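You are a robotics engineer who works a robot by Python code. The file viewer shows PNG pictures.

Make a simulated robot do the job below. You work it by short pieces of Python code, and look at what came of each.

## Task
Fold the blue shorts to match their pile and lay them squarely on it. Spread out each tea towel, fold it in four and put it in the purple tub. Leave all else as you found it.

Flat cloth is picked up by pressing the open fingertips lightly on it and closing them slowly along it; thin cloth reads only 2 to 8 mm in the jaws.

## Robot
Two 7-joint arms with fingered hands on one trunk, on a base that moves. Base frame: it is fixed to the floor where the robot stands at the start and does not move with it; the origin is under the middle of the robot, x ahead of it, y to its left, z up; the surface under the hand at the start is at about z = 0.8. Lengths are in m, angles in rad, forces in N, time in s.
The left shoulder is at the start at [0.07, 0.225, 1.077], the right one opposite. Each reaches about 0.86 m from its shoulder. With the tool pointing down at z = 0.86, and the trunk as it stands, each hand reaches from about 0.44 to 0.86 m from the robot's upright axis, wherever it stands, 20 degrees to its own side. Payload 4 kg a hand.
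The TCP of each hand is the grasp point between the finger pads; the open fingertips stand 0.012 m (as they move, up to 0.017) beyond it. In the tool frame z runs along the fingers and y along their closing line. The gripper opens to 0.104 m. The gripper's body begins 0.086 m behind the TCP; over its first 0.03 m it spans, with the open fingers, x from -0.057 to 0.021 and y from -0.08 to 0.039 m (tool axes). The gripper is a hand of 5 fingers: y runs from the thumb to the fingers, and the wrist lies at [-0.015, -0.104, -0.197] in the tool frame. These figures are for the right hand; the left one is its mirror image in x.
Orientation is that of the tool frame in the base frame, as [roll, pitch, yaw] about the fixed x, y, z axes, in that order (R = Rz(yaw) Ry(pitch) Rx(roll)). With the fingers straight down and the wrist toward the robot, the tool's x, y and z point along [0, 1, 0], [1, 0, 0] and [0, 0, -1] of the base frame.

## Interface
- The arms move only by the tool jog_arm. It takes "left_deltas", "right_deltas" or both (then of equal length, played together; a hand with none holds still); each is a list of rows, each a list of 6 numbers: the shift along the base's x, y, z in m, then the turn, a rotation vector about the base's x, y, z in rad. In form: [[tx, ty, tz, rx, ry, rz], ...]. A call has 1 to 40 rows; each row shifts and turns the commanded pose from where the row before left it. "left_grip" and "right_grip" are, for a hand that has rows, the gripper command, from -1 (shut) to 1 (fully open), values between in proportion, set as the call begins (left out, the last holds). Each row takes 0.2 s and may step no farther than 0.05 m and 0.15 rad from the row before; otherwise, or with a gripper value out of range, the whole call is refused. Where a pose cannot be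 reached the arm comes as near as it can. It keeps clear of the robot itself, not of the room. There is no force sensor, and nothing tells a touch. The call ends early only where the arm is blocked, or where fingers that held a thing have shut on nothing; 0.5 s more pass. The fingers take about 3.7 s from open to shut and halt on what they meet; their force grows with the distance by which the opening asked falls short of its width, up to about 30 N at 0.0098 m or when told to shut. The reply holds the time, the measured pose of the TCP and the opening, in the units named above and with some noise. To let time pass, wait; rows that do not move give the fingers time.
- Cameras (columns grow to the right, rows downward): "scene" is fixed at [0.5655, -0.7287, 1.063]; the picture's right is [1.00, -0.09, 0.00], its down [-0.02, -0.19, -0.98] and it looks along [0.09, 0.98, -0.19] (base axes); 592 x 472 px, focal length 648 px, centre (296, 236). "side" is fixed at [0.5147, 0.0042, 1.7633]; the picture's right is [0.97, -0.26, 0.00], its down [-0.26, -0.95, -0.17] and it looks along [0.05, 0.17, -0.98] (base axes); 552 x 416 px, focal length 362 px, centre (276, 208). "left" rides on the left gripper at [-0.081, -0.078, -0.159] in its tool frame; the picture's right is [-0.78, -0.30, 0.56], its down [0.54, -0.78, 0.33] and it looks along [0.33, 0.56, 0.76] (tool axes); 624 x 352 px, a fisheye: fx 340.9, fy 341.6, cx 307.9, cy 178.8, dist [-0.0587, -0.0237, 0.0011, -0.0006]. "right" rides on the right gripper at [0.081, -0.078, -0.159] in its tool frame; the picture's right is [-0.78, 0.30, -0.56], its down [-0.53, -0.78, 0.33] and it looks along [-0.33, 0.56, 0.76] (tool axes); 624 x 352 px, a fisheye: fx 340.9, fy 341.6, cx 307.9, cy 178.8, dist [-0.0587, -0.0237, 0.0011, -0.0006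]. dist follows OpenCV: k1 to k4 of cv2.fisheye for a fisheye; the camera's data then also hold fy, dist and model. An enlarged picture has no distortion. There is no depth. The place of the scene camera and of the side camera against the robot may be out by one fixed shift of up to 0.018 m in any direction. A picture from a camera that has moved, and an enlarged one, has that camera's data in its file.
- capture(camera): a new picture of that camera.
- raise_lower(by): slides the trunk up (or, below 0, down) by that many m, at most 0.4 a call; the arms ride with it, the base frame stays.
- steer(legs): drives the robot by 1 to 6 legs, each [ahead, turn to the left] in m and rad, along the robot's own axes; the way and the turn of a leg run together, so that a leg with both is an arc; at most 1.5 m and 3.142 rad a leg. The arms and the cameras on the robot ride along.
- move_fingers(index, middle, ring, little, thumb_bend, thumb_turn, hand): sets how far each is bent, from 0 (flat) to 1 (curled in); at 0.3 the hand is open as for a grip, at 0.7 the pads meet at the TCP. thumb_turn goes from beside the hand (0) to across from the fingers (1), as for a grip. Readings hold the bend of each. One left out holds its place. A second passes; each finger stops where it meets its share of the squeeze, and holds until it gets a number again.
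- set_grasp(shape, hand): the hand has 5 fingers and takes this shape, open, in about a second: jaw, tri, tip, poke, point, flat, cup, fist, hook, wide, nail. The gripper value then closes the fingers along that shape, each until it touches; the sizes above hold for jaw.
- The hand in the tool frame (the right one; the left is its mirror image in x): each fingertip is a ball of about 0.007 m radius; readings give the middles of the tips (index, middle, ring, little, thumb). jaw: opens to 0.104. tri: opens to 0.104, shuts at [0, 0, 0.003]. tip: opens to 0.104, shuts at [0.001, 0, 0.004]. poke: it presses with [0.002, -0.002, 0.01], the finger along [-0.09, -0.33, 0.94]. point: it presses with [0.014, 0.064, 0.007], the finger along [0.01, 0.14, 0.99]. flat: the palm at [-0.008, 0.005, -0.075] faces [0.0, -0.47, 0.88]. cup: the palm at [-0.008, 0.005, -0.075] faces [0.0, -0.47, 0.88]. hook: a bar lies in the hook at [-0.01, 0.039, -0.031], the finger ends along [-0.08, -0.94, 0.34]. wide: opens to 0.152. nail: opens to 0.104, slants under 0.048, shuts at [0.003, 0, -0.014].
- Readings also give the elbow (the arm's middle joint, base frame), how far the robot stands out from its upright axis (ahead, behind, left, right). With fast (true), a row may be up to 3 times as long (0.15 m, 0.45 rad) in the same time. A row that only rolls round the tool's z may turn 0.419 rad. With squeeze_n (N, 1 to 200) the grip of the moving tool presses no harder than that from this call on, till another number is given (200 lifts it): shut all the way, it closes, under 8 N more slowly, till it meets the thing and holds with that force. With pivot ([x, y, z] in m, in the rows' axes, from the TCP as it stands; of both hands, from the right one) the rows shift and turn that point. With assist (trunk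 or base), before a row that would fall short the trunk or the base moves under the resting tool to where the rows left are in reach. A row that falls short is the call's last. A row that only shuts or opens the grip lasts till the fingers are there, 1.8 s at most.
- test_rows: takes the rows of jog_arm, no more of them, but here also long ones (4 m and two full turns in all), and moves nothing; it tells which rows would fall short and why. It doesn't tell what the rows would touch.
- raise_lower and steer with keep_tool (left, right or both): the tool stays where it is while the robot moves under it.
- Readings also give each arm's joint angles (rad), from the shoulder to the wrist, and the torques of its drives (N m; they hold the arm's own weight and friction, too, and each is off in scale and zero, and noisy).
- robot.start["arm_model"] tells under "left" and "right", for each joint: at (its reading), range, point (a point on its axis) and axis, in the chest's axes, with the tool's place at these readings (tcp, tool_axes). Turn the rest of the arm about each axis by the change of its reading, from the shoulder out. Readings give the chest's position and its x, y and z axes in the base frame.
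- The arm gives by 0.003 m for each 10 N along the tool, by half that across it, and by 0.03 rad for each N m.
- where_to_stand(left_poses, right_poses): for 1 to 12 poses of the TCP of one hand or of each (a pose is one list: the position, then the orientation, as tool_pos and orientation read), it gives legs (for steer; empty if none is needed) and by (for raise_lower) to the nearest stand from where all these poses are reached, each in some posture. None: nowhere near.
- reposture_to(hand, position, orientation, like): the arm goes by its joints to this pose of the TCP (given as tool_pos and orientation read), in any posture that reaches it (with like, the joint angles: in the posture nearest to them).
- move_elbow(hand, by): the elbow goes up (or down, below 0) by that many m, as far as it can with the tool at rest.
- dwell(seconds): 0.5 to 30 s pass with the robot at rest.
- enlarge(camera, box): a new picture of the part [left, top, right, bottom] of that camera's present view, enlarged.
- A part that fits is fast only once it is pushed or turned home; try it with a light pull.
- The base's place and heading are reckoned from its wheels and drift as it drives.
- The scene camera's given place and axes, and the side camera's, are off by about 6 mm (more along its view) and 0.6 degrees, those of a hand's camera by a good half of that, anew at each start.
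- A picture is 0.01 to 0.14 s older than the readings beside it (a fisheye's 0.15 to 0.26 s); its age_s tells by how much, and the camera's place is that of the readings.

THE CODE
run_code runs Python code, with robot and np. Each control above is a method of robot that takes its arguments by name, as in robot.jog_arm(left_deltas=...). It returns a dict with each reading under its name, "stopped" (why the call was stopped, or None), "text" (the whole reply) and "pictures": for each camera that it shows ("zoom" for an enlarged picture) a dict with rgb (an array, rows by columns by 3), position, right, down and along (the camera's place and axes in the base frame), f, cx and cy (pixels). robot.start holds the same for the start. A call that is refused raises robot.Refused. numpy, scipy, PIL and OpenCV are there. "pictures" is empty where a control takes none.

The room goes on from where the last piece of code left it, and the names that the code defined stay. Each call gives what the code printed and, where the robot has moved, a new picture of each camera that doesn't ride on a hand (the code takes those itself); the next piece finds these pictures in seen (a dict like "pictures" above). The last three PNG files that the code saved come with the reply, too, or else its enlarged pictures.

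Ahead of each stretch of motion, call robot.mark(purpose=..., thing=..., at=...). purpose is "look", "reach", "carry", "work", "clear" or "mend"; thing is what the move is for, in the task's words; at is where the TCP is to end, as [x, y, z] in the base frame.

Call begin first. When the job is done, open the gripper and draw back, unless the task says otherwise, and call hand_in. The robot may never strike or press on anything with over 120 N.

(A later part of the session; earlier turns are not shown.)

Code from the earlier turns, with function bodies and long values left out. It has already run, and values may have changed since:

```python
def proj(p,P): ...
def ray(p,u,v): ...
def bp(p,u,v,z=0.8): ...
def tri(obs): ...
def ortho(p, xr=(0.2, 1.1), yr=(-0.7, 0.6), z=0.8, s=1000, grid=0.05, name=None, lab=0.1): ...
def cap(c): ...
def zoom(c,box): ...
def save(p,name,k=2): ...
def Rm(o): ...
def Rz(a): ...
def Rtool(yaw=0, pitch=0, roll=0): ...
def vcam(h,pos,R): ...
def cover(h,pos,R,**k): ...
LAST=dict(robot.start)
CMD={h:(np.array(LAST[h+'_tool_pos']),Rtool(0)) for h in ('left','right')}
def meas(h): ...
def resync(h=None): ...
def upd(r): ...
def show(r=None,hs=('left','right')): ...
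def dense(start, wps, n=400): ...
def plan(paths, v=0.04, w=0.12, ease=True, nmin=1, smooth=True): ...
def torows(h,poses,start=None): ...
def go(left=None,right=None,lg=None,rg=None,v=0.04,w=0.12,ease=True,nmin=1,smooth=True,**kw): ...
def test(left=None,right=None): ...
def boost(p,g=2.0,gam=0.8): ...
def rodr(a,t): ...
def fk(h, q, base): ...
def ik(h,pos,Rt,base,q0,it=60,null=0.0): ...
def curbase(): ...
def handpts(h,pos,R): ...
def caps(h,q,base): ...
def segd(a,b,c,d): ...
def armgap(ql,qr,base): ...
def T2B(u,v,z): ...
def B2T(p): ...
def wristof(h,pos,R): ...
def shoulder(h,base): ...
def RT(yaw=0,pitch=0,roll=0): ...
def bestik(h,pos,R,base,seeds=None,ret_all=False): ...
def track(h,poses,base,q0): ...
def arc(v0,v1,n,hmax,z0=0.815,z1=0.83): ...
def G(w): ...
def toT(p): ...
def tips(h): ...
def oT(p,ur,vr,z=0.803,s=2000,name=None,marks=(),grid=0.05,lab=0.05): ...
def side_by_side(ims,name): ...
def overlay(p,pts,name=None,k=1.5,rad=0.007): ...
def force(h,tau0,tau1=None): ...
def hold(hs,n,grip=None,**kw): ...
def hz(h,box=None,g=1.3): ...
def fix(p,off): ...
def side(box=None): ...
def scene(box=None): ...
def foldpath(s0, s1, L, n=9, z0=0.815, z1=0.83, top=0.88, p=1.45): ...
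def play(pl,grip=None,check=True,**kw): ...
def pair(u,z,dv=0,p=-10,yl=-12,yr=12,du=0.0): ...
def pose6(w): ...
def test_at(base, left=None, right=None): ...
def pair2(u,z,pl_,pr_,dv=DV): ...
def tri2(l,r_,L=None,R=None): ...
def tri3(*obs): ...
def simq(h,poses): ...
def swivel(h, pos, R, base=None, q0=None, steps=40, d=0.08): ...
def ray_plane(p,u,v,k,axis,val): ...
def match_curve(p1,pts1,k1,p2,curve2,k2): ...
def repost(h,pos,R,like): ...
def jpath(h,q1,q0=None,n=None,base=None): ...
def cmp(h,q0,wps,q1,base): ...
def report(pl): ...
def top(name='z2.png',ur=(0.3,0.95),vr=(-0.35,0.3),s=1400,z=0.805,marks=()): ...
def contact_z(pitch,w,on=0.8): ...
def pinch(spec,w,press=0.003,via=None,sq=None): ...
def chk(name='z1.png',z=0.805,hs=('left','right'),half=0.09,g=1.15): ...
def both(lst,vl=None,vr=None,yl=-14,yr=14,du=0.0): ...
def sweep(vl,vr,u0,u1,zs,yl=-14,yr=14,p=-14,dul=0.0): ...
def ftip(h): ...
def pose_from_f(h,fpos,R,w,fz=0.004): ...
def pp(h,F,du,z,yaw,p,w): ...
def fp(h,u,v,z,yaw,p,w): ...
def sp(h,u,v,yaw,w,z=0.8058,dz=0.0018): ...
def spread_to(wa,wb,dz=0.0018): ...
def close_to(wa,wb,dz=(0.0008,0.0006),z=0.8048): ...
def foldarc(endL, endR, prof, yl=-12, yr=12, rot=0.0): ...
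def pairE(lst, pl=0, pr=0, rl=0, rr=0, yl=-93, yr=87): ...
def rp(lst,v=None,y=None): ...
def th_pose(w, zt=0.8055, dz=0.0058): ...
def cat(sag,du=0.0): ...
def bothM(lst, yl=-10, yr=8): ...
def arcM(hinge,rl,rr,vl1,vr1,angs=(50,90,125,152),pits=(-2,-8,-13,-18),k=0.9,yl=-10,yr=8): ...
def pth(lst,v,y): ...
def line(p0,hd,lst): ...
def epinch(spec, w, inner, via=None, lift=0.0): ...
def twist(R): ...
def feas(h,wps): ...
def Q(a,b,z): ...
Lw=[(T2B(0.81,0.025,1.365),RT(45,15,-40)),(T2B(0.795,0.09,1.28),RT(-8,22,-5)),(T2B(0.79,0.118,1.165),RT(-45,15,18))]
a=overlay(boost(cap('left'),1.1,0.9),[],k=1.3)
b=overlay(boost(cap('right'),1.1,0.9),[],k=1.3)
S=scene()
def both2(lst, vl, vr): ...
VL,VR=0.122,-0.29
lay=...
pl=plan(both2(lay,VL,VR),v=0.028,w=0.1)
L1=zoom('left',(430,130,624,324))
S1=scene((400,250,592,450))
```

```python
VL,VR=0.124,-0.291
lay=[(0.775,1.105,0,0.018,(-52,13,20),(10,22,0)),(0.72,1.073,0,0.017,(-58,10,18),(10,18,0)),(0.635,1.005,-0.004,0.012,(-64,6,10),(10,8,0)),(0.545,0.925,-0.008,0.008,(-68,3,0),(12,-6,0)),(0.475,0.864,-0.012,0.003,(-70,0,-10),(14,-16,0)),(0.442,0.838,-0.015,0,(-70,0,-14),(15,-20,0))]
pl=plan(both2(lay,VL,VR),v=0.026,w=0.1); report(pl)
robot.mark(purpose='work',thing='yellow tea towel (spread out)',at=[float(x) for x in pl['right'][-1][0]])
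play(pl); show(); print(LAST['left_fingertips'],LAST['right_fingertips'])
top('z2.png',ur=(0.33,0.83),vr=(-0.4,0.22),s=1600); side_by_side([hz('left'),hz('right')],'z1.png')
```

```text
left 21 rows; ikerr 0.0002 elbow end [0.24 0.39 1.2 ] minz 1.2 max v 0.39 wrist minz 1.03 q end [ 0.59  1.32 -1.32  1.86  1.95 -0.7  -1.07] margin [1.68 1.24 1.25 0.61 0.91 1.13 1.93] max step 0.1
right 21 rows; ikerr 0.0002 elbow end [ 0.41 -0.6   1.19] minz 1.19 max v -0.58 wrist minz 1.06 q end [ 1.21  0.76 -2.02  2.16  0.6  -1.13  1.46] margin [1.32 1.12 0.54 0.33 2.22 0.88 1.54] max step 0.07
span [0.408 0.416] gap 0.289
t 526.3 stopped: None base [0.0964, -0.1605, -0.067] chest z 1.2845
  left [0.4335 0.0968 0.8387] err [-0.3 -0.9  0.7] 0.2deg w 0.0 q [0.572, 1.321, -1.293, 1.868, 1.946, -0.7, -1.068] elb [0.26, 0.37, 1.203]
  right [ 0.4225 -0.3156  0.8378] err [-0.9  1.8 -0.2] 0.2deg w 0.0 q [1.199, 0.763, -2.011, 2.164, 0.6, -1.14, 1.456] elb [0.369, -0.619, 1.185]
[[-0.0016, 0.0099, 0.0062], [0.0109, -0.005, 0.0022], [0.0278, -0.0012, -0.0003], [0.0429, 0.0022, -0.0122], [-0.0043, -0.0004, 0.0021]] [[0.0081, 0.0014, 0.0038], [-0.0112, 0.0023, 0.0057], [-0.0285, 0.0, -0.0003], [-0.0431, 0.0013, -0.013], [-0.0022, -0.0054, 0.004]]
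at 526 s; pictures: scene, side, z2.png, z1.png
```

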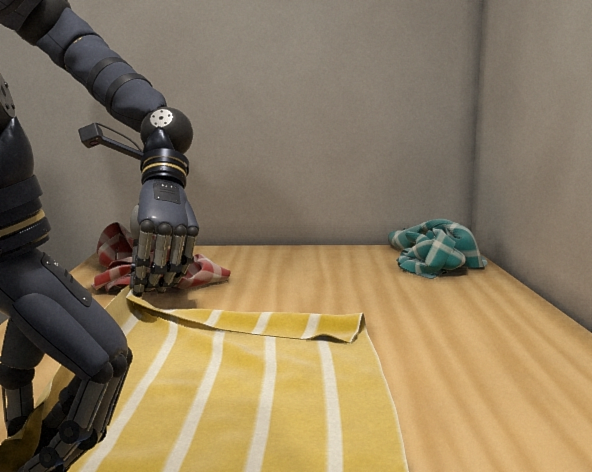

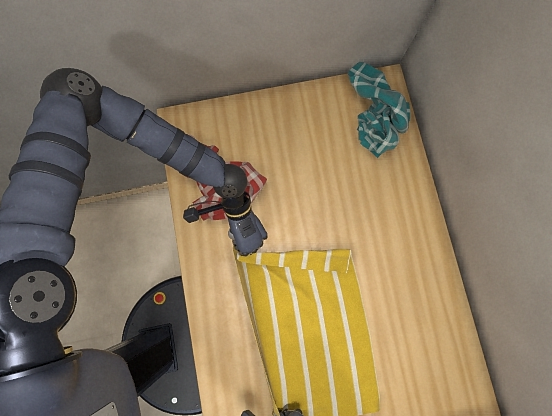

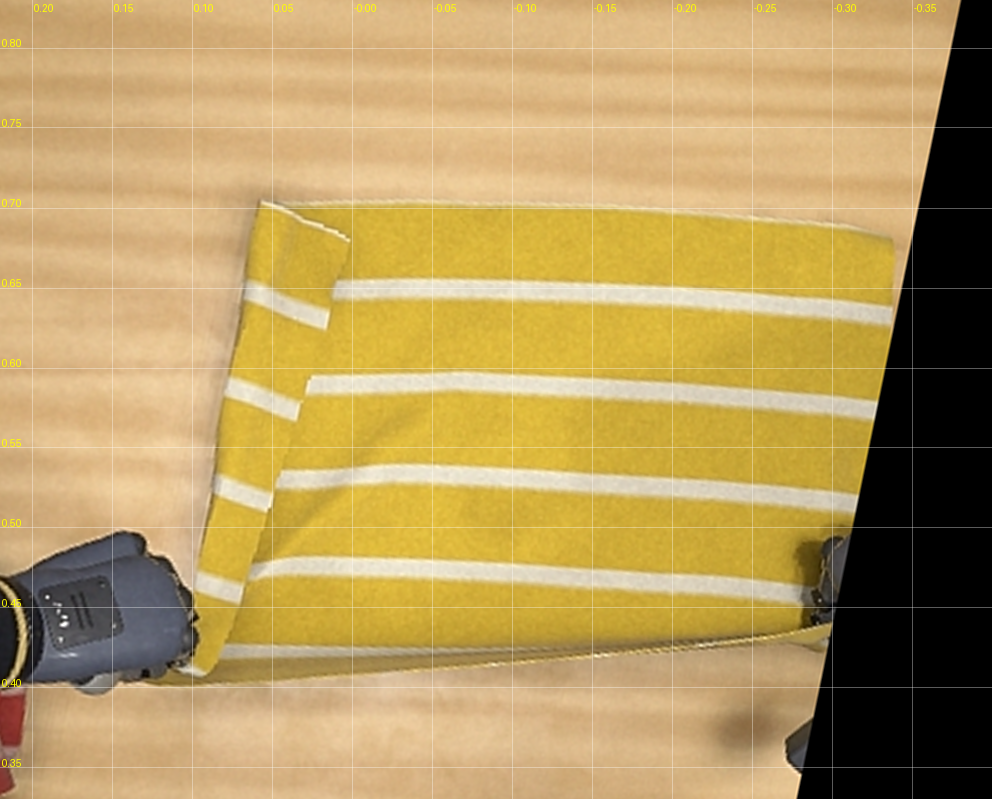

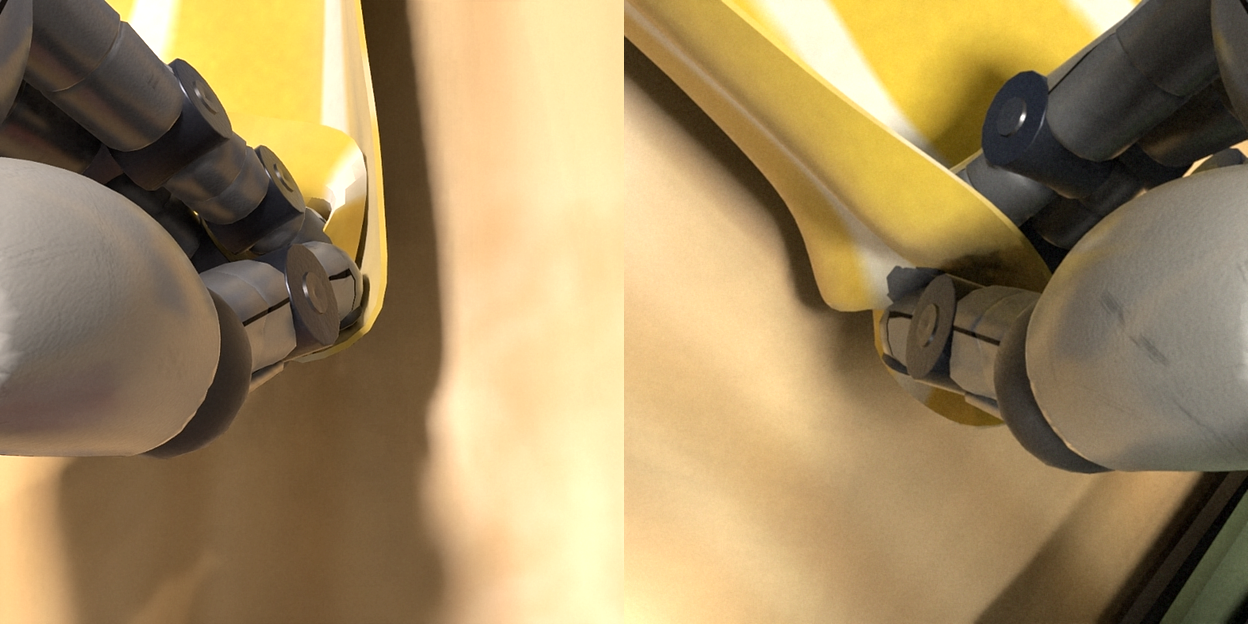

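```python
S1=scene((110,275,250,360)); S2=scene((240,285,380,370))
overlay(boost(S1,1.2,0.9),[],'z1.png',k=2); overlay(boost(S2,1.2,0.9),[],'z2.png',k=2)
D1=side((225,225,365,300)); overlay(boost(D1,1.0,1),[],'z3.png',k=2.2)
```

```text
at 526 s; pictures: z1.png, z2.png, z3.png
```

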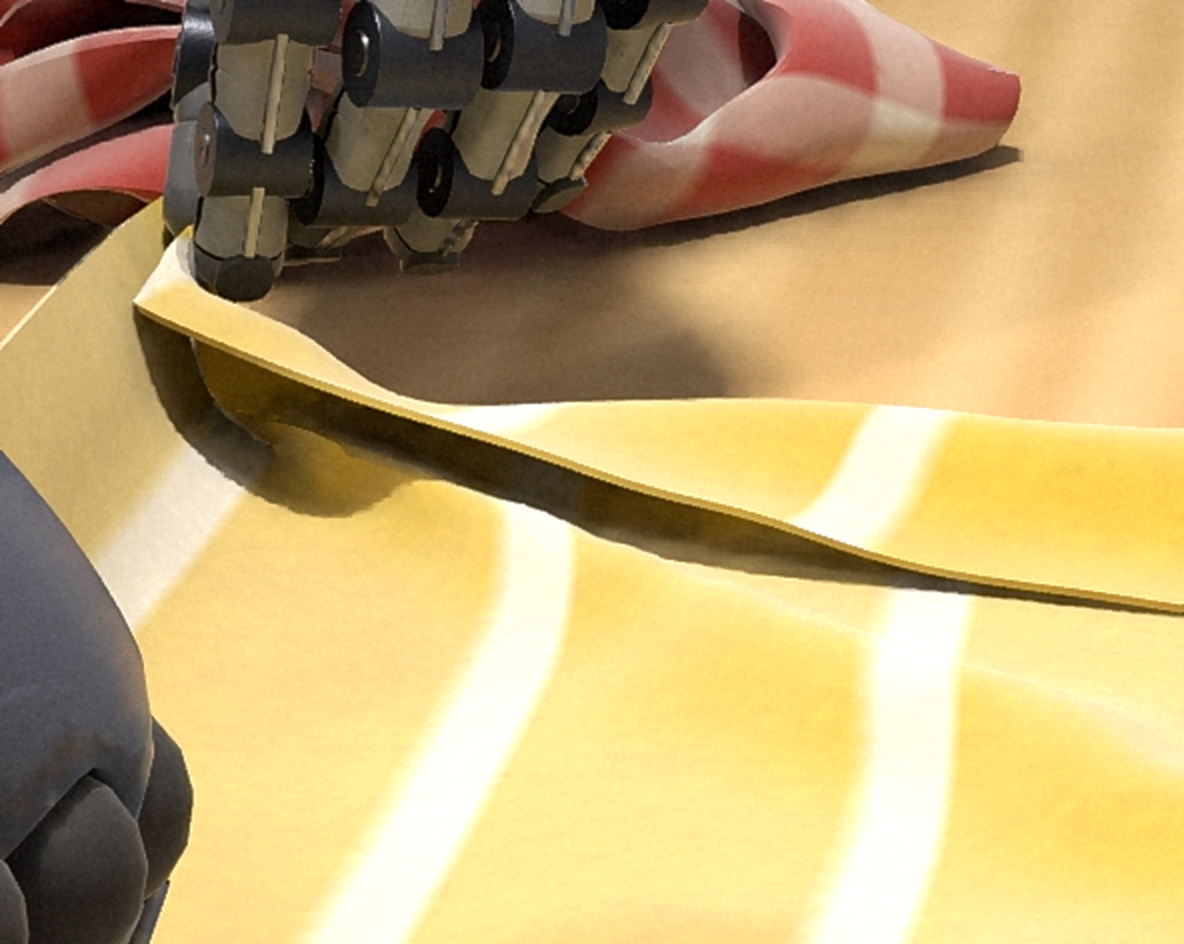

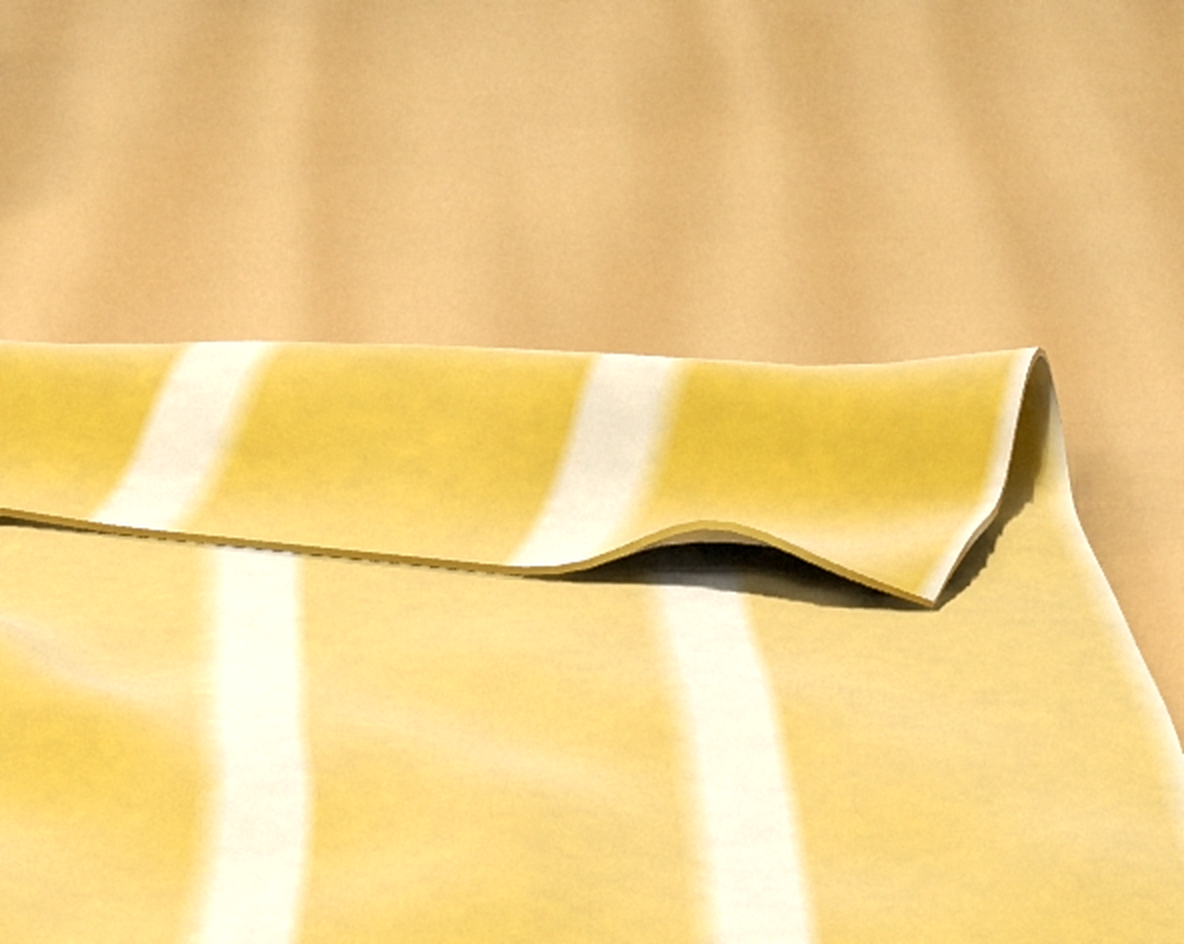

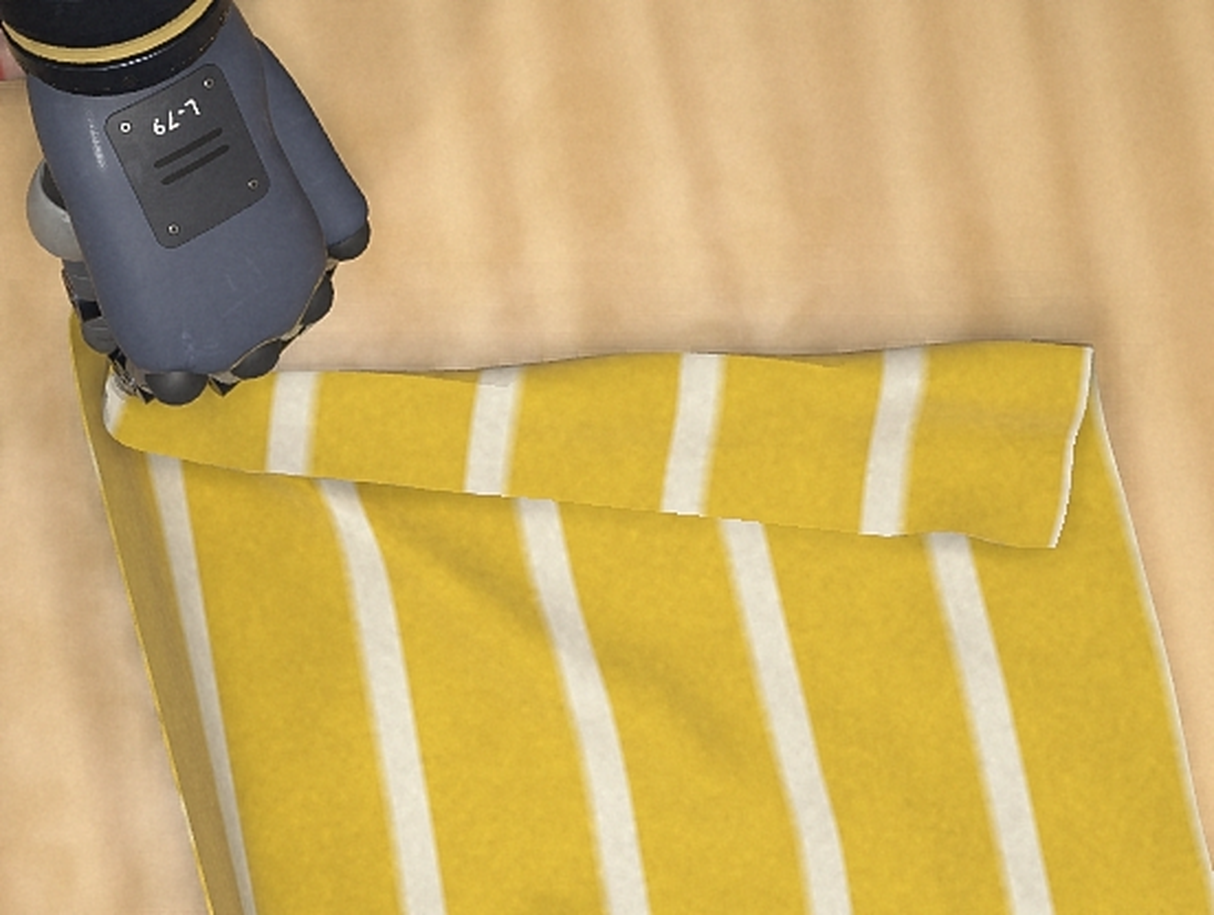

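```python
print(ray_plane(S2,715,525,2,2,0.811).round(3),ray_plane(S2,935,603,2,2,0.804).round(3))
robot.mark(purpose='mend',thing='yellow tea towel, rolled edge',at=[float(x) for x in T2B(0.655,0.022,0.84)])
go(left=[(T2B(0.422,0.118,0.838),RT(-76,0,-8))],lg=G(0.04),nmin=6,ease=False)
pl=plan({'left':[(T2B(0.424,0.12,0.885),RT(-80,0,-4)),(T2B(0.54,0.085,0.905),RT(-92,0,0)),(T2B(0.652,0.022,0.848),RT(-100,1,0))]},v=0.035); report(pl)
play(pl); print([B2T(t).round(4) for t in tips('left')[[0,1,2,4]]])
chk('z1.png',hs=('left',),half=0.08,z=0.808); top('z2.png',ur=(0.33,0.83),vr=(-0.4,0.22),s=1600)
overlay(boost(scene((90,270,390,400)),1.2,0.9),[],'z3.png',k=2)
```

```text
[0.656 0.01  0.811] [ 0.685 -0.002  0.804]
left 11 rows; ikerr 0.0 elbow end [0.41 0.24 1.13] minz 1.13 max v 0.39 wrist minz 1.04 q end [ 0.95  0.61 -1.21  1.11  1.81 -1.2  -1.49] margin [1.74 1.01 1.27 0.45 1.03 0.8  1.51] max step 0.16
[array([ 0.6409, -0.0042,  0.8446]), array([ 0.6579, -0.0062,  0.8451]), array([ 0.6725, -0.0106,  0.8478]), array([0.6562, 0.0496, 0.8453])]
at 531 s; pictures: scene, side, z1.png, z2.png, z3.png
```

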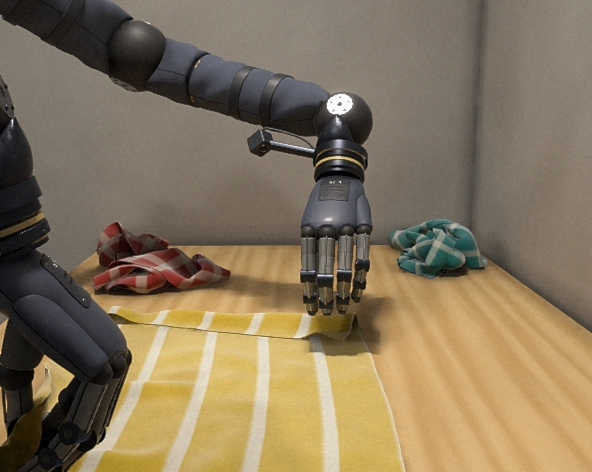

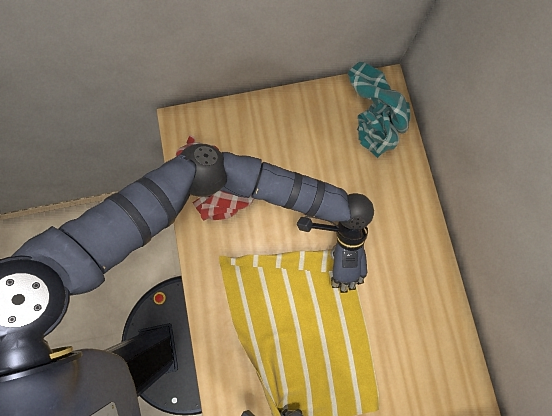

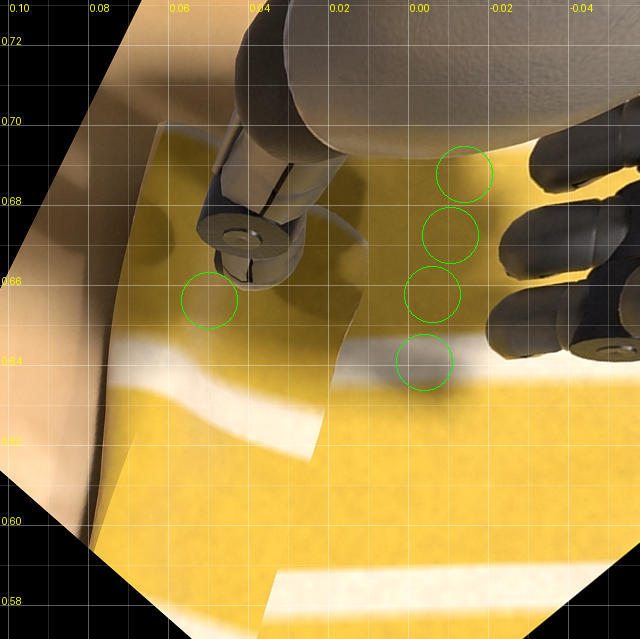

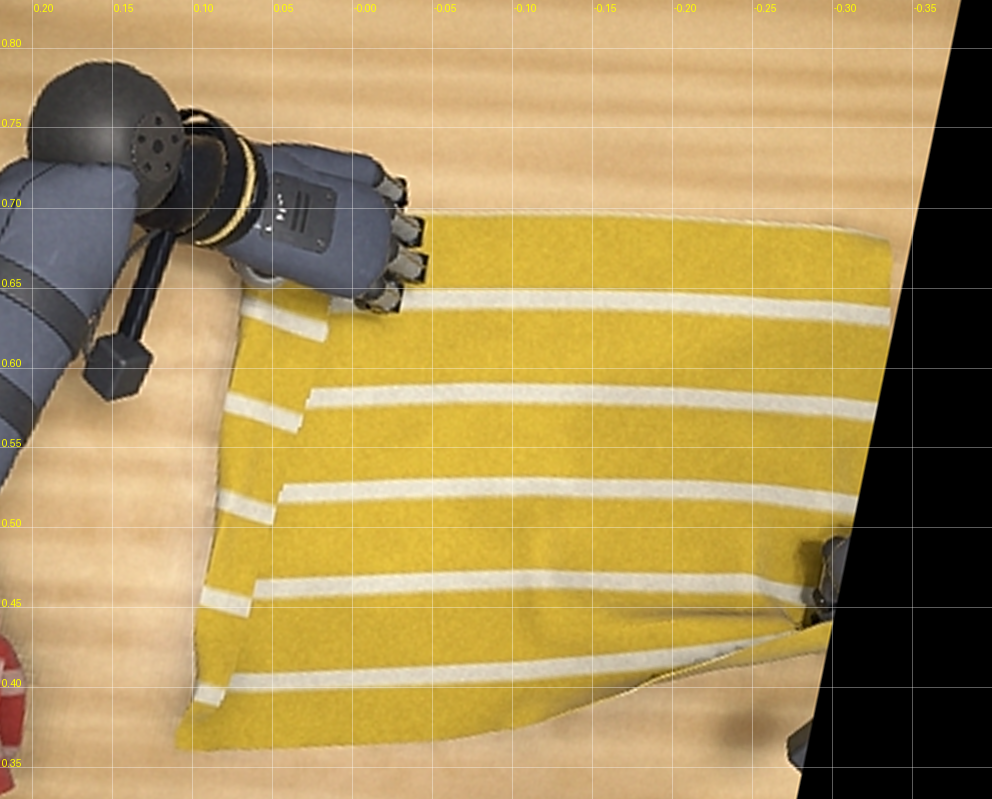

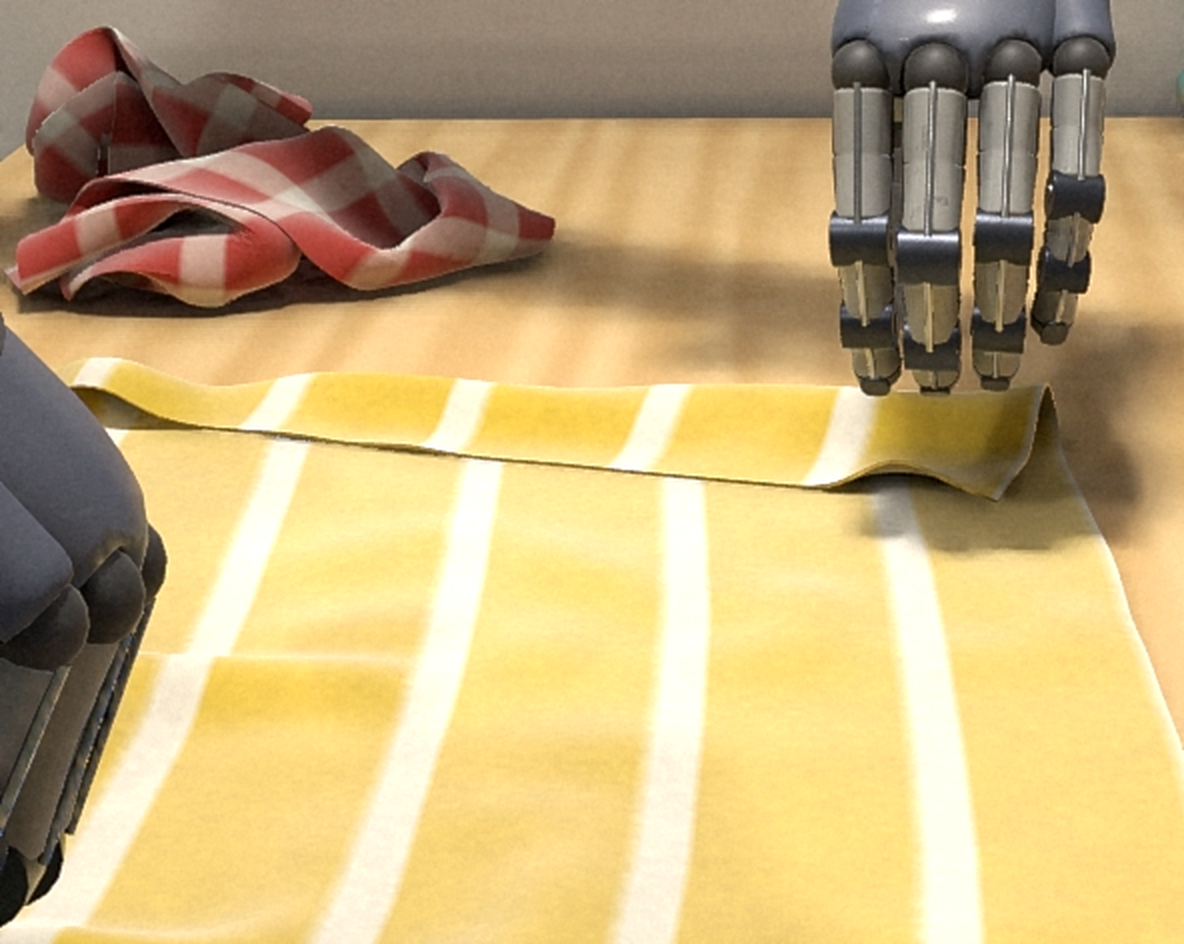

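```python
R=RT(-103,1,0); a=T2B(0.650,0.0245,0.815)
go(left=[(a+[0,0,0.012],R),(a,R)],v=0.014); print('give',meas('left')[0][2]-0.815,[B2T(t).round(4) for t in tips('left')[[0,1,2,4]]])
side_by_side([hz('left',(250,150,430,330),1.2),overlay(boost(scene((270,280,380,368)),1.2,0.9),[],k=1.3)],'z1.png')
```

```text
give -9.999999999998899e-05 [array([ 0.6379, -0.0012,  0.8111]), array([ 0.6548, -0.0041,  0.8116]), array([ 0.6692, -0.0092,  0.8143]), array([0.656 , 0.0517, 0.8117])]
at 532 s; pictures: scene, side, z1.png
```

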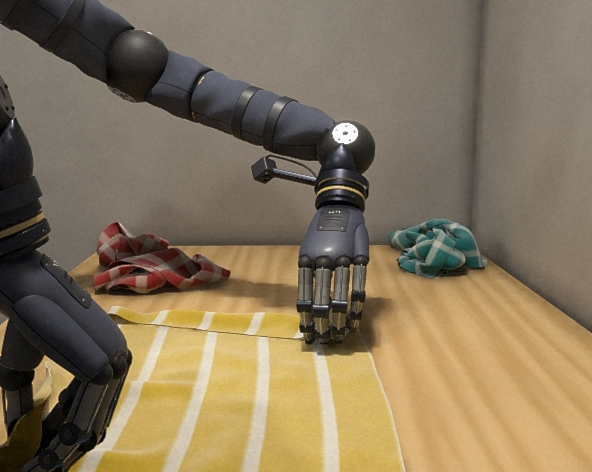

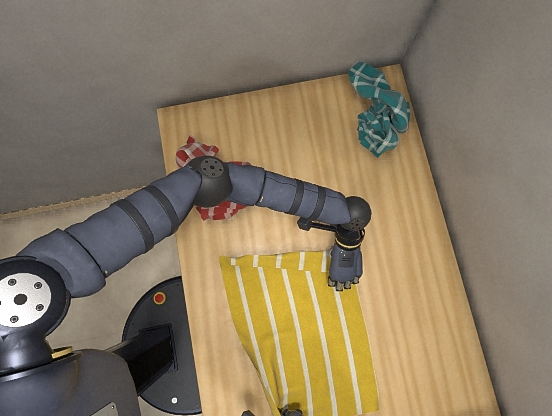

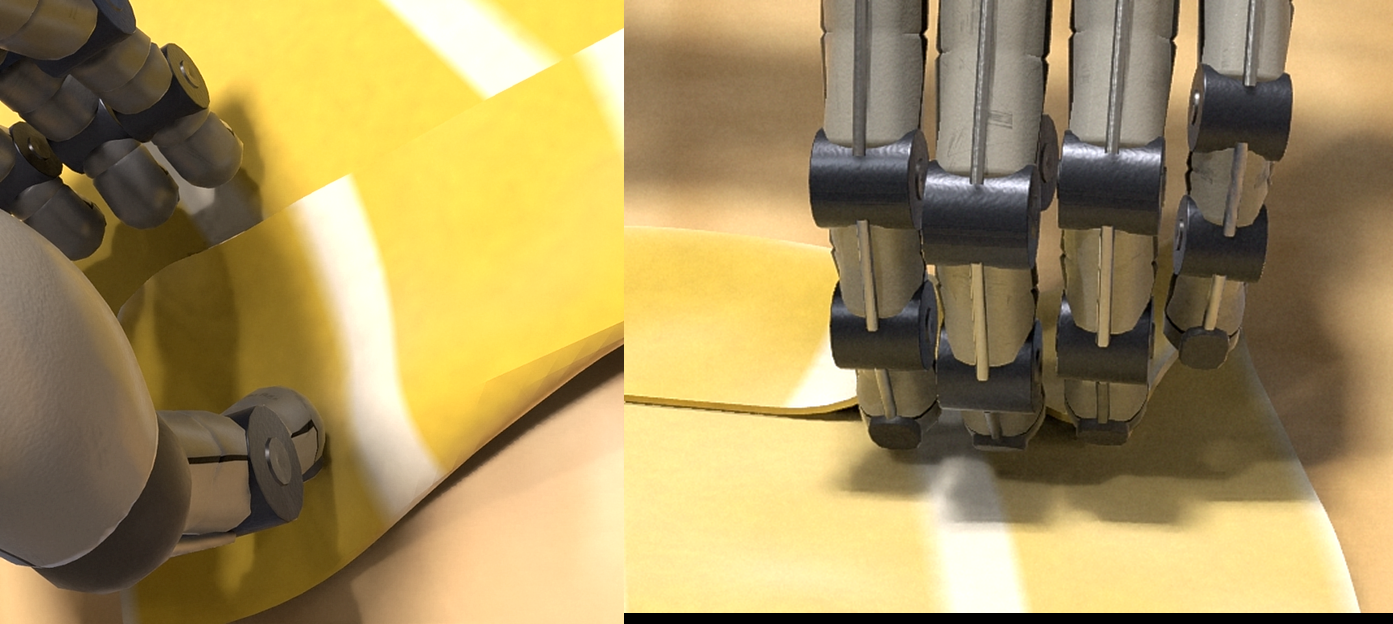

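```python
d=R[:,1].copy(); d[2]=0
play(plan({'left':[(a-0.019*d+[0,0,0.0003],R)]},nmin=7,ease=False),{'left':-1},check=False); print(LAST['left_fingertips'],LAST['left_gripper_width'])
i0=hz('left',(260,170,410,320),1.2)
c=B2T(CMD['left'][0]); go(left=[(T2B(c[0]+0.003,c[1]+0.012,0.845),RT(-100,5,0))],v=0.012); print(LAST['left_fingertips'],LAST['left_gripper_width'])
side_by_side([i0,hz('left',(250,150,430,330),1.2),overlay(boost(scene((250,260,400,380)),1.2,0.9),[],k=1.2)],'z1.png')
```

```text
[[-0.0056, 0.0052, 0.0039], [0.0114, 0.006, 0.0036], [0.0271, 0.0009, 0.0007], [0.0427, 0.0035, -0.0121], [0.0, -0.0101, 0.0029]] 0.0002
[[-0.0087, 0.001, 0.0035], [0.0099, 0.0046, 0.0052], [0.0265, 0.0002, 0.0003], [0.0419, 0.0007, -0.0124], [0.0002, -0.0058, 0.0024]] 0.0
at 536 s; pictures: scene, side, z1.png
```

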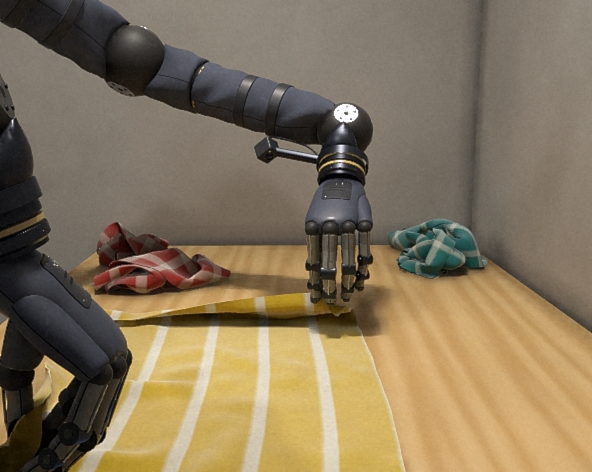

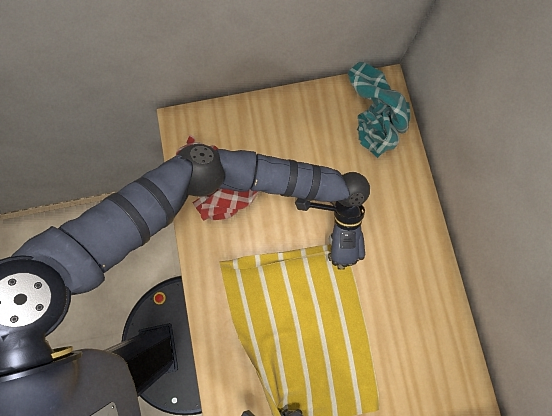

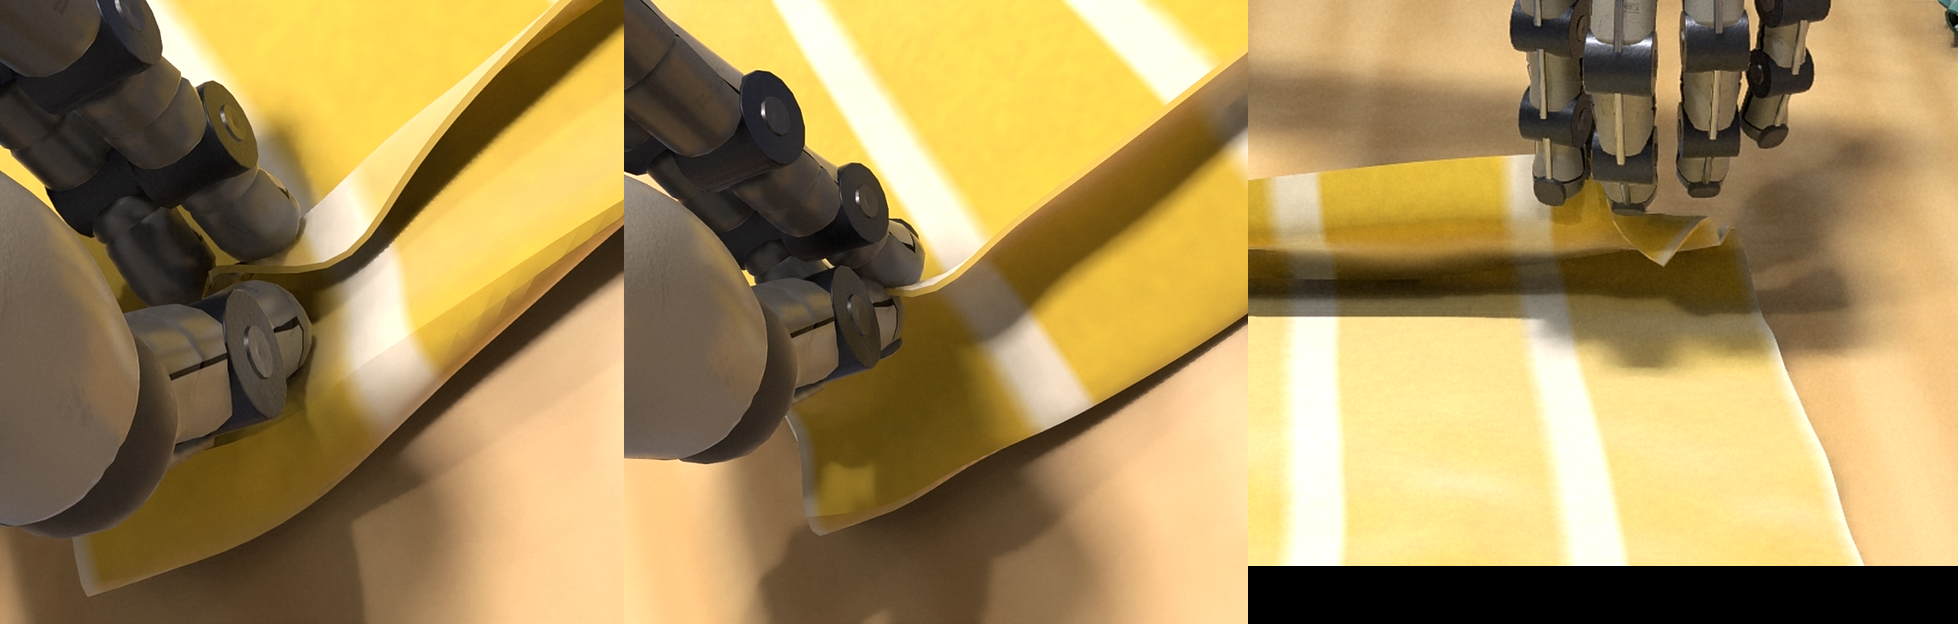

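```python
go(left=[(T2B(0.662,0.085,0.86),RT(-97,12,0)),(T2B(0.668,0.118,0.842),RT(-94,20,0)),(T2B(0.669,0.13,0.826),RT(-92,24,0))],v=0.02)
print(LAST['left_fingertips'])
go(left=[(T2B(0.669,0.138,0.836),RT(-92,22,0))],lg=G(0.045),nmin=5,ease=False)
pl=plan({'left':[(T2B(0.66,0.15,0.88),RT(-85,15,0)),(T2B(0.55,0.13,0.90),RT(-60,5,0))]},v=0.035); play(pl)
top('z2.png',ur=(0.33,0.83),vr=(-0.4,0.22),s=1600)
overlay(boost(scene((60,260,390,400)),1.2,0.9),[],'z3.png',k=2)
```

```text
Traceback (most recent call last):
  File "code209", line 1, in <module>
    go(left=[(T2B(0.662,0.085,0.86),RT(-97,12,0)),(T2B(0.668,0.118,0.842),RT(-94,20,0)),(T2B(0.669,0.13,0.826),RT(-92,24,0))],v=0.02)
    ~~^^^^^^^^^^^^^^^^^^^^^^^^^^^^^^^^^^^^^^^^^^^^^^^^^^^^^^^^^^^^^^^^^^^^^^^^^^^^^^^^^^^^^^^^^^^^^^^^^^^^^^^^^^^^^^^^^^^^^^^^^^^^^^^
  File "code4", line 64, in go
    return play(plan(paths,v,w,ease,nmin,smooth),g,**kw)
  File "code36", line 10, in play
    if not t.startswith('every row'): raise RuntimeError('not moved: '+t[:700])
                                      ^^^^^^^^^^^^^^^^^^^^^^^^^^^^^^^^^^^^^^^^^
RuntimeError: not moved: left hand would fall short: row 6 (row 6: the arm is stretched; short by 0.009 m and 0.035 rad; the last pose is in reach with the trunk moved by -0.15 m; with assist the robot looks for a place from which the rows are in reach)
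left fingertips at the last pose, as now bent (base frame): [[0.666, 0.087, 0.822], [0.685, 0.082, 0.822], [0.702, 0.086, 0.824], [0.718, 0.089, 0.837], [0.676, 0.093, 0.82]]
at 536 s; pictures: scene, side
```

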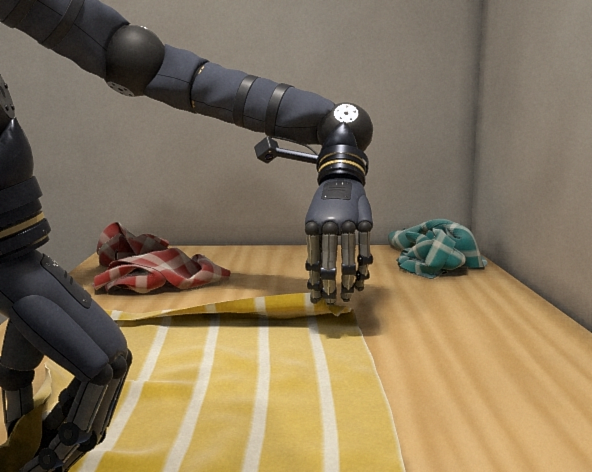

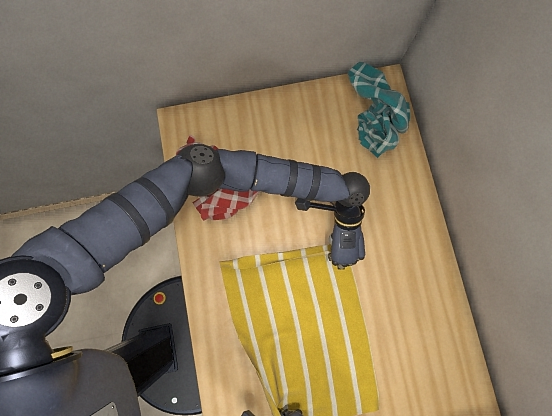

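```python
go(left=[(T2B(0.662,0.085,0.86),RT(-93,11,2)),(T2B(0.668,0.118,0.842),RT(-85,18,6)),(T2B(0.669,0.13,0.827),RT(-80,21,8))],v=0.02)
print(LAST['left_fingertips'])
go(left=[(T2B(0.668,0.139,0.837),RT(-79,20,8))],lg=G(0.045),nmin=5,ease=False)
pl=plan({'left':[(T2B(0.66,0.15,0.88),RT(-74,14,6)),(T2B(0.55,0.13,0.90),RT(-55,5,0))]},v=0.035); play(pl)
top('z2.png',ur=(0.33,0.83),vr=(-0.4,0.22),s=1600)
overlay(boost(scene((60,260,390,400)),1.2,0.9),[],'z3.png',k=2)
```

```text
[[-0.0087, 0.001, 0.0035], [0.0099, 0.0046, 0.0052], [0.0265, 0.0002, 0.0003], [0.0419, 0.0007, -0.0124], [0.0002, -0.0052, 0.0034]]
at 541 s; pictures: scene, side, z2.png, z3.png
```

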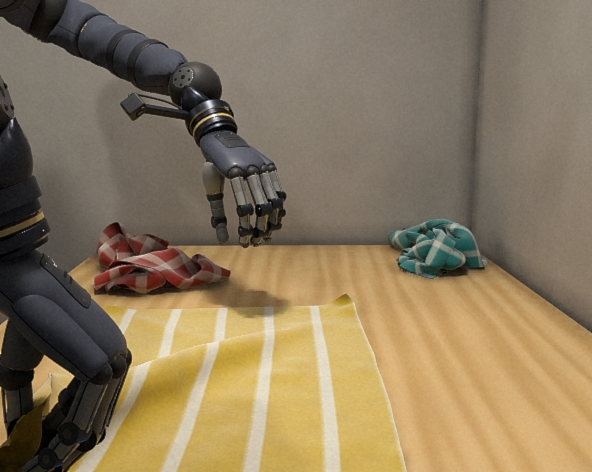

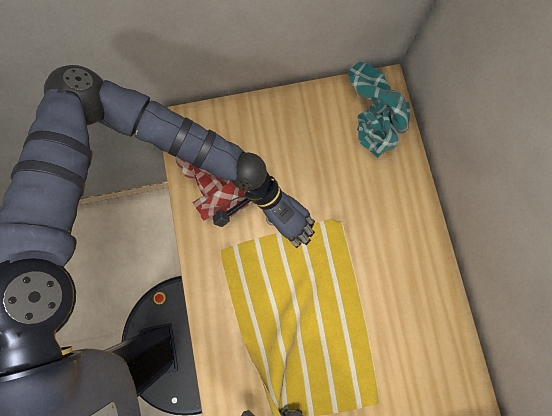

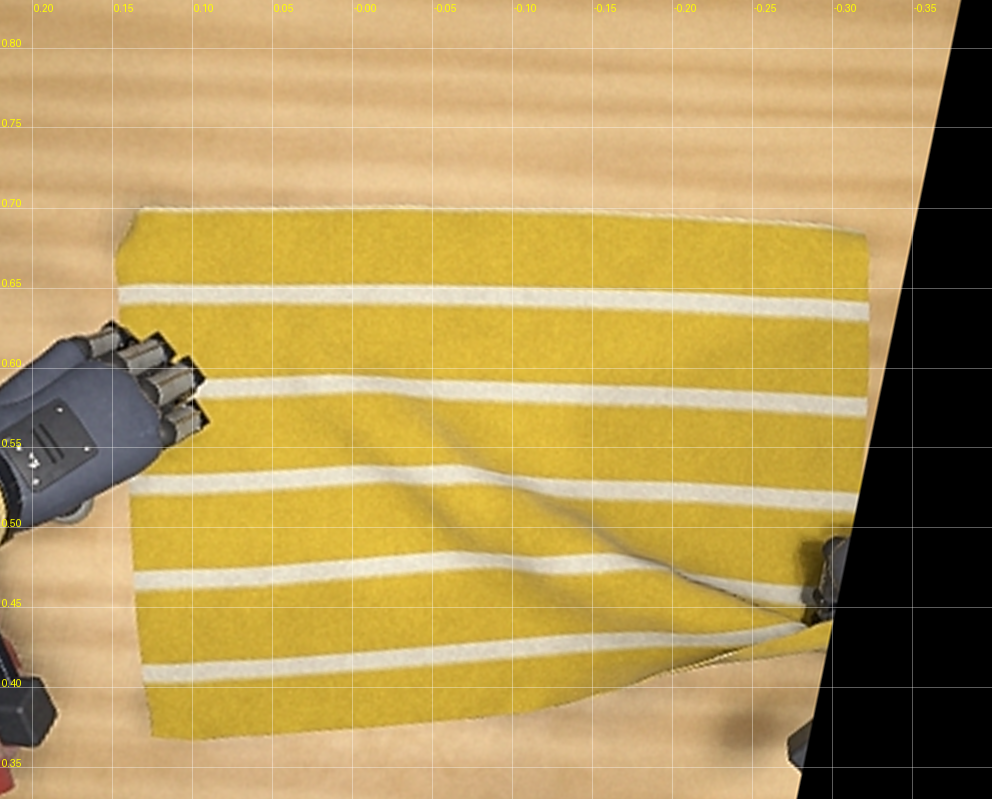

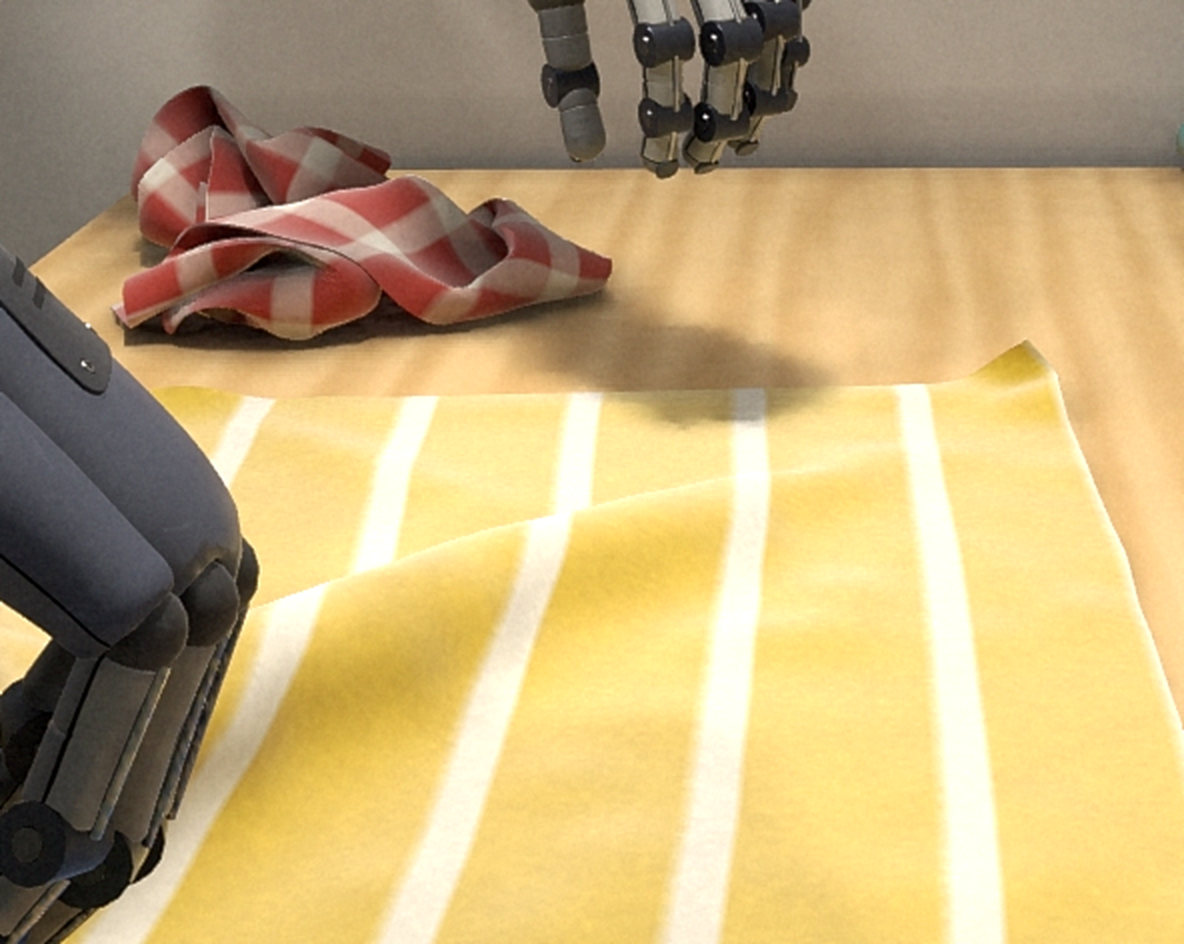

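```python
pre=(T2B(0.392,0.108,0.84),RT(-28,1,0))
pl=plan({'left':[(T2B(0.45,0.118,0.885),RT(-40,2,0)),pre]},v=0.035); report(pl)
robot.mark(purpose='reach',thing='yellow tea towel, near left corner',at=[float(x) for x in T2B(0.40,0.105,0.811)])
play(pl); print([B2T(t).round(4) for t in tips('left')[[0,1,2,4]]])
chk('z1.png',hs=('left',),half=0.07,z=0.803); hz('left',(240,130,460,350),1.15).save('z2.png')
overlay(boost(scene((50,260,170,356)),1.2,0.9),[],'z3.png',k=1.5)
```

```text
left 7 rows; ikerr 0.0003 elbow end [0.19 0.39 1.22] minz 1.22 max v 0.4 wrist minz 1.04 q end [ 0.16  1.43 -1.24  2.3  -0.19 -0.57  1.26] margin [1.31 1.07 1.33 0.2  1.29 1.43 1.75] max step 0.42
[array([0.4153, 0.089 , 0.8364]), array([0.4226, 0.1035, 0.8367]), array([0.4312, 0.1189, 0.8405]), array([0.3645, 0.123 , 0.8365])]
at 543 s; pictures: scene, side, z1.png, z2.png, z3.png
```

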